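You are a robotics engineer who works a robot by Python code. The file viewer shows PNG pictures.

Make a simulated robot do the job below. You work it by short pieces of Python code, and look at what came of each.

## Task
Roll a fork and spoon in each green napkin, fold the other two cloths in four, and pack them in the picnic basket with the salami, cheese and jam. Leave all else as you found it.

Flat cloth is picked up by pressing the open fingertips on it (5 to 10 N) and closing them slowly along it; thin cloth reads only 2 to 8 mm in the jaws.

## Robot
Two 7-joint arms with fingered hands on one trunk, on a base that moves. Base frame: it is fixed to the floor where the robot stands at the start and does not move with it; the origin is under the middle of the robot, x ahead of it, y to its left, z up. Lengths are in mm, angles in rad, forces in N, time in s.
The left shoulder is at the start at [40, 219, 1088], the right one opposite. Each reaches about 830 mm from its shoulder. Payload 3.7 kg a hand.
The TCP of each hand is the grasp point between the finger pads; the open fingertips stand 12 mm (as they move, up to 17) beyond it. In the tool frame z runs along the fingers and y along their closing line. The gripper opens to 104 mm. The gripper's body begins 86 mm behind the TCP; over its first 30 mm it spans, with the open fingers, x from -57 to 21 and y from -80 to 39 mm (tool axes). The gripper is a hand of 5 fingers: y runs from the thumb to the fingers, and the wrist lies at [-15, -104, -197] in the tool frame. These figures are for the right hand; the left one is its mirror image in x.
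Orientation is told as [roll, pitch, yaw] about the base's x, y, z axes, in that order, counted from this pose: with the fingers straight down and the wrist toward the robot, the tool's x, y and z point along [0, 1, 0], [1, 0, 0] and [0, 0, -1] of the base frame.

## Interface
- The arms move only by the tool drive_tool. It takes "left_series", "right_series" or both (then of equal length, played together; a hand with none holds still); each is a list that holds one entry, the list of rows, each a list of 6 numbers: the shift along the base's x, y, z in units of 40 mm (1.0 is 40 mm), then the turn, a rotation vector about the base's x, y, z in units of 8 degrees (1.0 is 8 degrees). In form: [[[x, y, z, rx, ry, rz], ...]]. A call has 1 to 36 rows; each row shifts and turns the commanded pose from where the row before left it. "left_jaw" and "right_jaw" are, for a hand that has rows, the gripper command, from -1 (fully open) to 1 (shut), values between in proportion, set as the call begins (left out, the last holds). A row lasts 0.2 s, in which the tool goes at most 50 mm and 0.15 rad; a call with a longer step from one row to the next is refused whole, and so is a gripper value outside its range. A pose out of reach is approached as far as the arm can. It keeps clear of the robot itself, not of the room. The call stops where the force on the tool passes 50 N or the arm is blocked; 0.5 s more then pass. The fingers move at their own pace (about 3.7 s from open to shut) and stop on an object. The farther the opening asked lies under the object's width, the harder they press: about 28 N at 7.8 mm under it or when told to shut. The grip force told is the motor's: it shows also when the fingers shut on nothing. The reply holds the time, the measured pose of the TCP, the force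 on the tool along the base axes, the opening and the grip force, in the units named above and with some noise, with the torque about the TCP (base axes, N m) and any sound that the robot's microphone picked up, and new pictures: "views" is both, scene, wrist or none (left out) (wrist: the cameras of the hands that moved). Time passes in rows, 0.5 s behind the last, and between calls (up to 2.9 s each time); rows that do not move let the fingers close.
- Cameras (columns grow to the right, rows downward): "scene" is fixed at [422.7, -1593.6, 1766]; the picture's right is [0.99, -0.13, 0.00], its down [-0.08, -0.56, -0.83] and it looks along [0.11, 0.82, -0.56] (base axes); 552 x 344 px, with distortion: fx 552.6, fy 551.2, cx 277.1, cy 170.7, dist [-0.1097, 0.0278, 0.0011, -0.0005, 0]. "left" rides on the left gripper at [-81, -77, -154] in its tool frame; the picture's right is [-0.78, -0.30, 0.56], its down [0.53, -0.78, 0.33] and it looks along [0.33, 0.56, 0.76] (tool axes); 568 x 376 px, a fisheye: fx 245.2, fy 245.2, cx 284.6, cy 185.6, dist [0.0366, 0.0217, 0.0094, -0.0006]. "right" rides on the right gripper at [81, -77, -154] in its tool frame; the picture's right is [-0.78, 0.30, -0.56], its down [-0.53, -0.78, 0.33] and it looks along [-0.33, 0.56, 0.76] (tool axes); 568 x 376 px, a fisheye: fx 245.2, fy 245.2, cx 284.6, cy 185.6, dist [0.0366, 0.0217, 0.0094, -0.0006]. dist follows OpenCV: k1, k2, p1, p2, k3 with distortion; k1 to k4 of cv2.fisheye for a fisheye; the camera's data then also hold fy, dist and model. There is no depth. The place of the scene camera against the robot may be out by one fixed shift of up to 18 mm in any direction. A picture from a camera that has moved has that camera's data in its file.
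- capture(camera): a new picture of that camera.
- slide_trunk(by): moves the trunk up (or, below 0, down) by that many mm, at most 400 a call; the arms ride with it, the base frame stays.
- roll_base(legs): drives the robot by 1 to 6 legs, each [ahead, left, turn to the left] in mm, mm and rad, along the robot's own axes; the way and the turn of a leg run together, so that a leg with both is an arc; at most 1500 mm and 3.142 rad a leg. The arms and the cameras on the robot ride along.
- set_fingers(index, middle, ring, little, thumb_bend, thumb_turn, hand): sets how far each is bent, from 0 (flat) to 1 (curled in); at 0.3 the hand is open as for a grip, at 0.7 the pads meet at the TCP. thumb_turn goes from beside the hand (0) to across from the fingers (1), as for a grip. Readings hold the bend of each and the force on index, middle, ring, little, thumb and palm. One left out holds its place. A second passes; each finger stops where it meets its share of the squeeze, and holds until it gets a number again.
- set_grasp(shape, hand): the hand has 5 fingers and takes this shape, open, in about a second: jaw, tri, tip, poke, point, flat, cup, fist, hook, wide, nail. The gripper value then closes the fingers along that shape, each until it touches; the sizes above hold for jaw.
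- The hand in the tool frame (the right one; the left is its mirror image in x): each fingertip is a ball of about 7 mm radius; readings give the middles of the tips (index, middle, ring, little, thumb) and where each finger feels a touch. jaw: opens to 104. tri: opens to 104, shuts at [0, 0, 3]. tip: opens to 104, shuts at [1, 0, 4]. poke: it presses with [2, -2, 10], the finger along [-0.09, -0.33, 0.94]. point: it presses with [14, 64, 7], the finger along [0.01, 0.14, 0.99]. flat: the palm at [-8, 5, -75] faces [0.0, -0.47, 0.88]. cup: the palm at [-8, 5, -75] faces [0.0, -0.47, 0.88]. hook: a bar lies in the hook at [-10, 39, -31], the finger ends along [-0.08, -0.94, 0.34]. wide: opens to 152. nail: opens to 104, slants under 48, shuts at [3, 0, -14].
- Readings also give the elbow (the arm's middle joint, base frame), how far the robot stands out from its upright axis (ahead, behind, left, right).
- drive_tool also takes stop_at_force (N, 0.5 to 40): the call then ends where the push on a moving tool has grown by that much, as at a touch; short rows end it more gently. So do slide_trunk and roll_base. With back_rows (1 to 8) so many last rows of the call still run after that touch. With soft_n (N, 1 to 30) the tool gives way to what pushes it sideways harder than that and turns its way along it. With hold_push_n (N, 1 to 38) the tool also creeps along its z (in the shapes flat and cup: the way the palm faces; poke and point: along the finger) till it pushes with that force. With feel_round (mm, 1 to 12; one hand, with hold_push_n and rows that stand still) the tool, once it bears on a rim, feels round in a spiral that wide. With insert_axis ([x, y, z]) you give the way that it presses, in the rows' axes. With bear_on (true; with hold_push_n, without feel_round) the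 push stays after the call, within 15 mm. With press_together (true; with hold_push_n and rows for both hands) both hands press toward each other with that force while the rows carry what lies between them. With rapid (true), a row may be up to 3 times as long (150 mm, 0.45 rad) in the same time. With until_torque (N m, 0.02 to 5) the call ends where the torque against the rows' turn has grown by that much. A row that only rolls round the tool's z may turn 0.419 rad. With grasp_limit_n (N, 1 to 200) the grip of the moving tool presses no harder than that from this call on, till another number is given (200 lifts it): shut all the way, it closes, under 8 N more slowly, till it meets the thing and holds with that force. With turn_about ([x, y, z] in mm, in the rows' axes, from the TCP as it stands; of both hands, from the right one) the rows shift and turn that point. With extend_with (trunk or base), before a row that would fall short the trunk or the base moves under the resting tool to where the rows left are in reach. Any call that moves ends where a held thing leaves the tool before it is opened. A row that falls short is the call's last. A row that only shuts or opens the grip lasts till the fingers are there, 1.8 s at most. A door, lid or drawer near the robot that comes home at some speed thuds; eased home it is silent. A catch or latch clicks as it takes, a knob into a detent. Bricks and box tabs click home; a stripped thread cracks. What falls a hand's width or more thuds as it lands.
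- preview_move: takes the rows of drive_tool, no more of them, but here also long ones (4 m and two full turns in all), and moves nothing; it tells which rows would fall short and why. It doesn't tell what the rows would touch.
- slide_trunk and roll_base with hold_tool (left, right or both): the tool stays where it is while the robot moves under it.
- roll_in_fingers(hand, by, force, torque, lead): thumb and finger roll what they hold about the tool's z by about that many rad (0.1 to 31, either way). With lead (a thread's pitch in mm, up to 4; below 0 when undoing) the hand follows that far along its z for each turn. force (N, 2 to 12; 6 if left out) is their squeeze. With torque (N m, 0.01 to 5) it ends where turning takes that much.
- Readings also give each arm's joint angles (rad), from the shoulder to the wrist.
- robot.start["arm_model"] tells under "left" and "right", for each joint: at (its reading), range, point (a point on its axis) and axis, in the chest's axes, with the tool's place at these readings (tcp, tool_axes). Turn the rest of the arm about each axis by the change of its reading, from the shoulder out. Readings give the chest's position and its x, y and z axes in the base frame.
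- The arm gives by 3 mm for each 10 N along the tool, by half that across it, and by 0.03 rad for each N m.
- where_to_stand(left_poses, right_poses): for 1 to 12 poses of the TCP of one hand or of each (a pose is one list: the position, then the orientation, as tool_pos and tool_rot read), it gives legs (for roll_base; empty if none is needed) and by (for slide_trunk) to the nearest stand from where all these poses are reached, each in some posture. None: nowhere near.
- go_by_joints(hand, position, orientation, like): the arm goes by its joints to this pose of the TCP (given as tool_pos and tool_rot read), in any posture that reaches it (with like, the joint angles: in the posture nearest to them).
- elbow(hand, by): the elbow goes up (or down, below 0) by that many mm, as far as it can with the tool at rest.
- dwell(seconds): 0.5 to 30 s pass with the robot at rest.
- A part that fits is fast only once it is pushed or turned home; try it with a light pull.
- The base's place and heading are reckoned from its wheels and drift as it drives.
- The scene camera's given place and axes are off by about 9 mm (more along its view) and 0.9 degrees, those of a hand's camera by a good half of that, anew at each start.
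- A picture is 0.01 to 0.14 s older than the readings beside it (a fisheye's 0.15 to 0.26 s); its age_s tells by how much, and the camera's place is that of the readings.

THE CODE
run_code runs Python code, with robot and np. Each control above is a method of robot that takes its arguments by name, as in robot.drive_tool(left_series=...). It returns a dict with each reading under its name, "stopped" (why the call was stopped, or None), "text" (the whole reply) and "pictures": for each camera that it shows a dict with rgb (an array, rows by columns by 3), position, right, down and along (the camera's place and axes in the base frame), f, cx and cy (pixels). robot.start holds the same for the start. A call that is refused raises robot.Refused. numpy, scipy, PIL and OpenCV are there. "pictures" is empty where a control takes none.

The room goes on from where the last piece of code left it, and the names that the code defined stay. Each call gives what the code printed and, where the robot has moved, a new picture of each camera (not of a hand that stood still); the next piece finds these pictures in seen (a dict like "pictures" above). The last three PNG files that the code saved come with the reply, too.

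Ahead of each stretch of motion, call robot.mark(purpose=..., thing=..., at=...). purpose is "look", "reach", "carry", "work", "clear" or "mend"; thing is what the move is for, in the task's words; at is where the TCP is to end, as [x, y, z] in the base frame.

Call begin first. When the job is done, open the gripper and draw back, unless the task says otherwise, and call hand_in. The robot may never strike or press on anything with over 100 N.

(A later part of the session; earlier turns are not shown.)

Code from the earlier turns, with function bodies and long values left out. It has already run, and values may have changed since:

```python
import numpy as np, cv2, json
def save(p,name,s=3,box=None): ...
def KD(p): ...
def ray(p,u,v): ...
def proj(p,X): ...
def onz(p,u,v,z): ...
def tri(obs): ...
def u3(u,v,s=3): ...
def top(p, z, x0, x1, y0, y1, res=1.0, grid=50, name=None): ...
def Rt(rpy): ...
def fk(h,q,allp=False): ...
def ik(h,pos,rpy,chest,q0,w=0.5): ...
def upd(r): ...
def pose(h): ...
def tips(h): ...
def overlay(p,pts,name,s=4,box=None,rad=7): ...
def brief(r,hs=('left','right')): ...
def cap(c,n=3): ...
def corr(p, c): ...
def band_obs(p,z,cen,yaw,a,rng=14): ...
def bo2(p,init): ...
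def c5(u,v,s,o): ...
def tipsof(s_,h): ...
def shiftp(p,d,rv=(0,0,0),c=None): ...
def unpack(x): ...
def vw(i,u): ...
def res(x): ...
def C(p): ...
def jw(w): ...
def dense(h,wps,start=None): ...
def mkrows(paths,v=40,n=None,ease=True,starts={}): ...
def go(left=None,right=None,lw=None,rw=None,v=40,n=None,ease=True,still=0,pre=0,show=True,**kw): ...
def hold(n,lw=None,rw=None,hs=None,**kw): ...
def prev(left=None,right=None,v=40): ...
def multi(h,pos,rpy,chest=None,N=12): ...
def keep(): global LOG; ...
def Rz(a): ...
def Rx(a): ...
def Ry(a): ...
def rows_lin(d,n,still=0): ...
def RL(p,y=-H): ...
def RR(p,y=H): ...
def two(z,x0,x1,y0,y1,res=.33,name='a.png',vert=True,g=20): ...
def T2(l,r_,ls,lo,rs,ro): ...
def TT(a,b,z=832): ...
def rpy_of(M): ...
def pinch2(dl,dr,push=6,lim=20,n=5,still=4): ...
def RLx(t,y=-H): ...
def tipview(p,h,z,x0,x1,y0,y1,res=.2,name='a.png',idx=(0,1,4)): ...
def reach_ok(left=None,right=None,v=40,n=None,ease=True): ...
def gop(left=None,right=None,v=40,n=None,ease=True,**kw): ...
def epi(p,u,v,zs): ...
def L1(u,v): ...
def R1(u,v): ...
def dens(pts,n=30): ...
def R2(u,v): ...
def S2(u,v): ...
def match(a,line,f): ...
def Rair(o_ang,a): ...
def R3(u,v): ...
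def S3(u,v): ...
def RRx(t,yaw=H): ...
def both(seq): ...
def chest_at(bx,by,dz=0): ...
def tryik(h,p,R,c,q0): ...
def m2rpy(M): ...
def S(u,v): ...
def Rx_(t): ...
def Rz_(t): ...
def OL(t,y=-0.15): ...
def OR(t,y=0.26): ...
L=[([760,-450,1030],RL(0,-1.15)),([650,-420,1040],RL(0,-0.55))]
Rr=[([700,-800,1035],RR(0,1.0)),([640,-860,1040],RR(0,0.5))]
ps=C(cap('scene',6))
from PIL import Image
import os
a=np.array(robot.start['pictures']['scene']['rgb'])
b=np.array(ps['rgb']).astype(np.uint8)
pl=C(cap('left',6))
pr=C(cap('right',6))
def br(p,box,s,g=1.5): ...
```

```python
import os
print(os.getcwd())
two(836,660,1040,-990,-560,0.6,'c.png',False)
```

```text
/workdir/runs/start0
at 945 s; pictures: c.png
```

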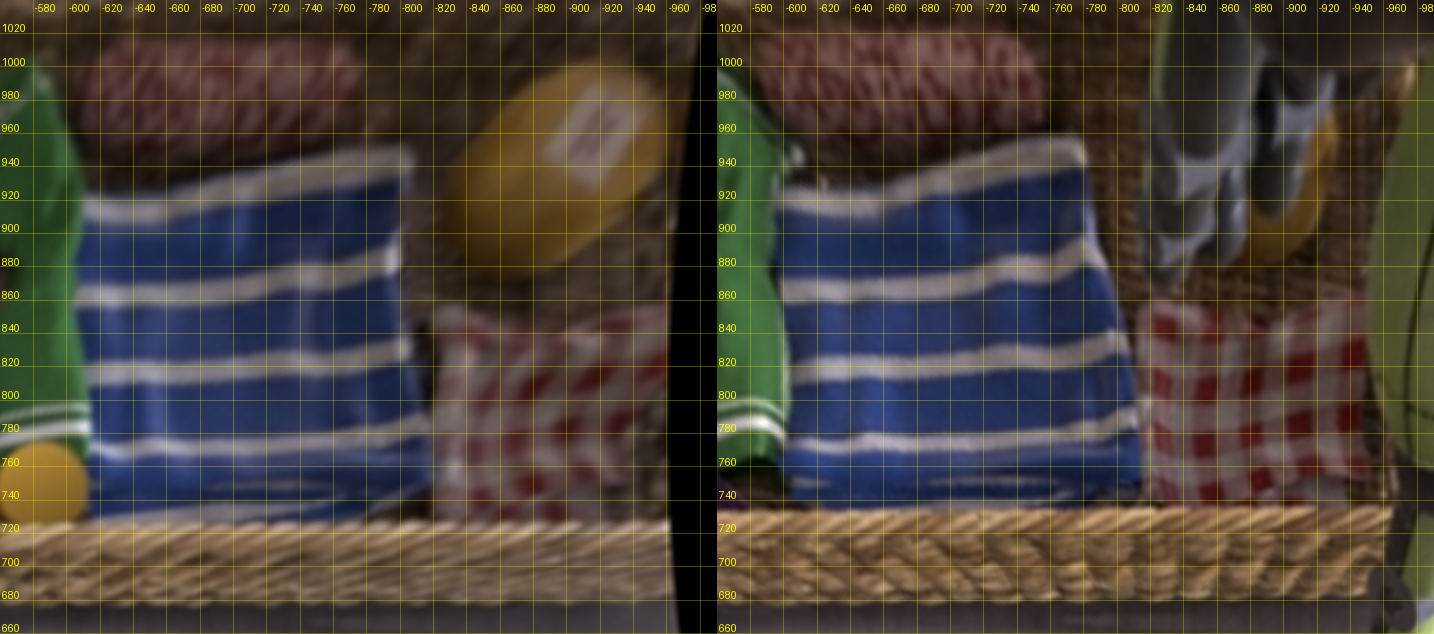

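View /workdir/runs/start0/t2.png

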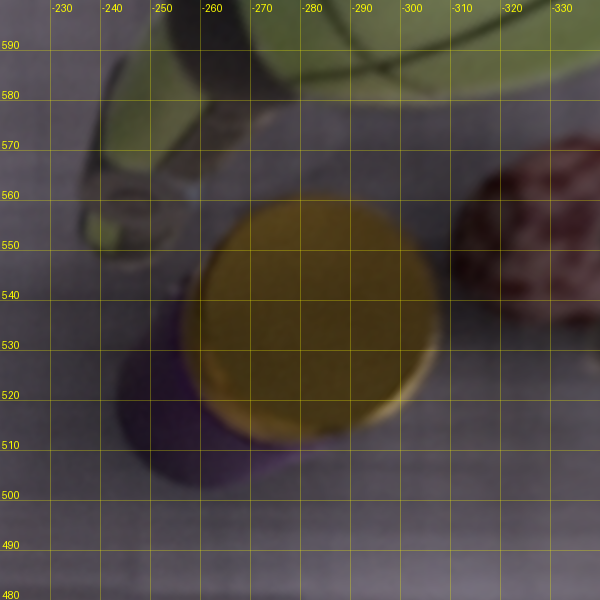

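View /workdir/runs/start0/t3.png

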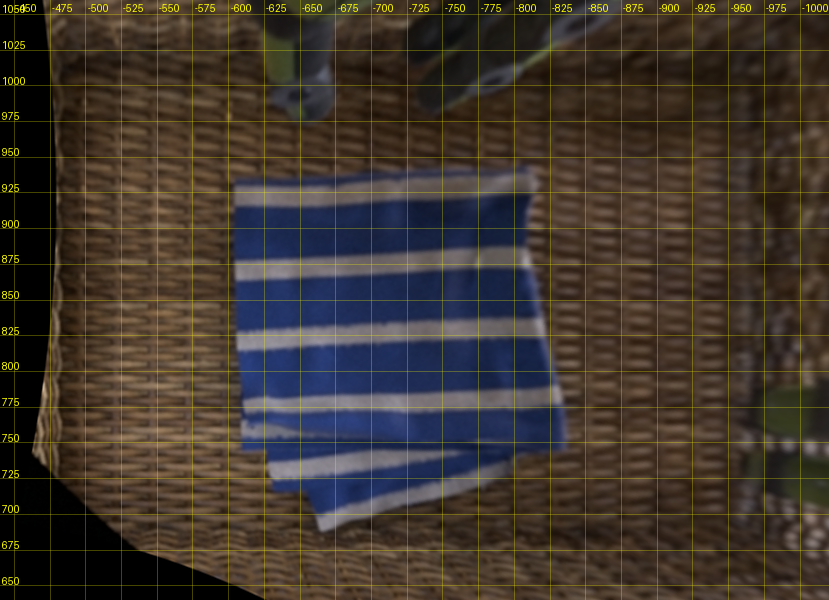

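Request:
hand_in()

```text
Handed in.
```

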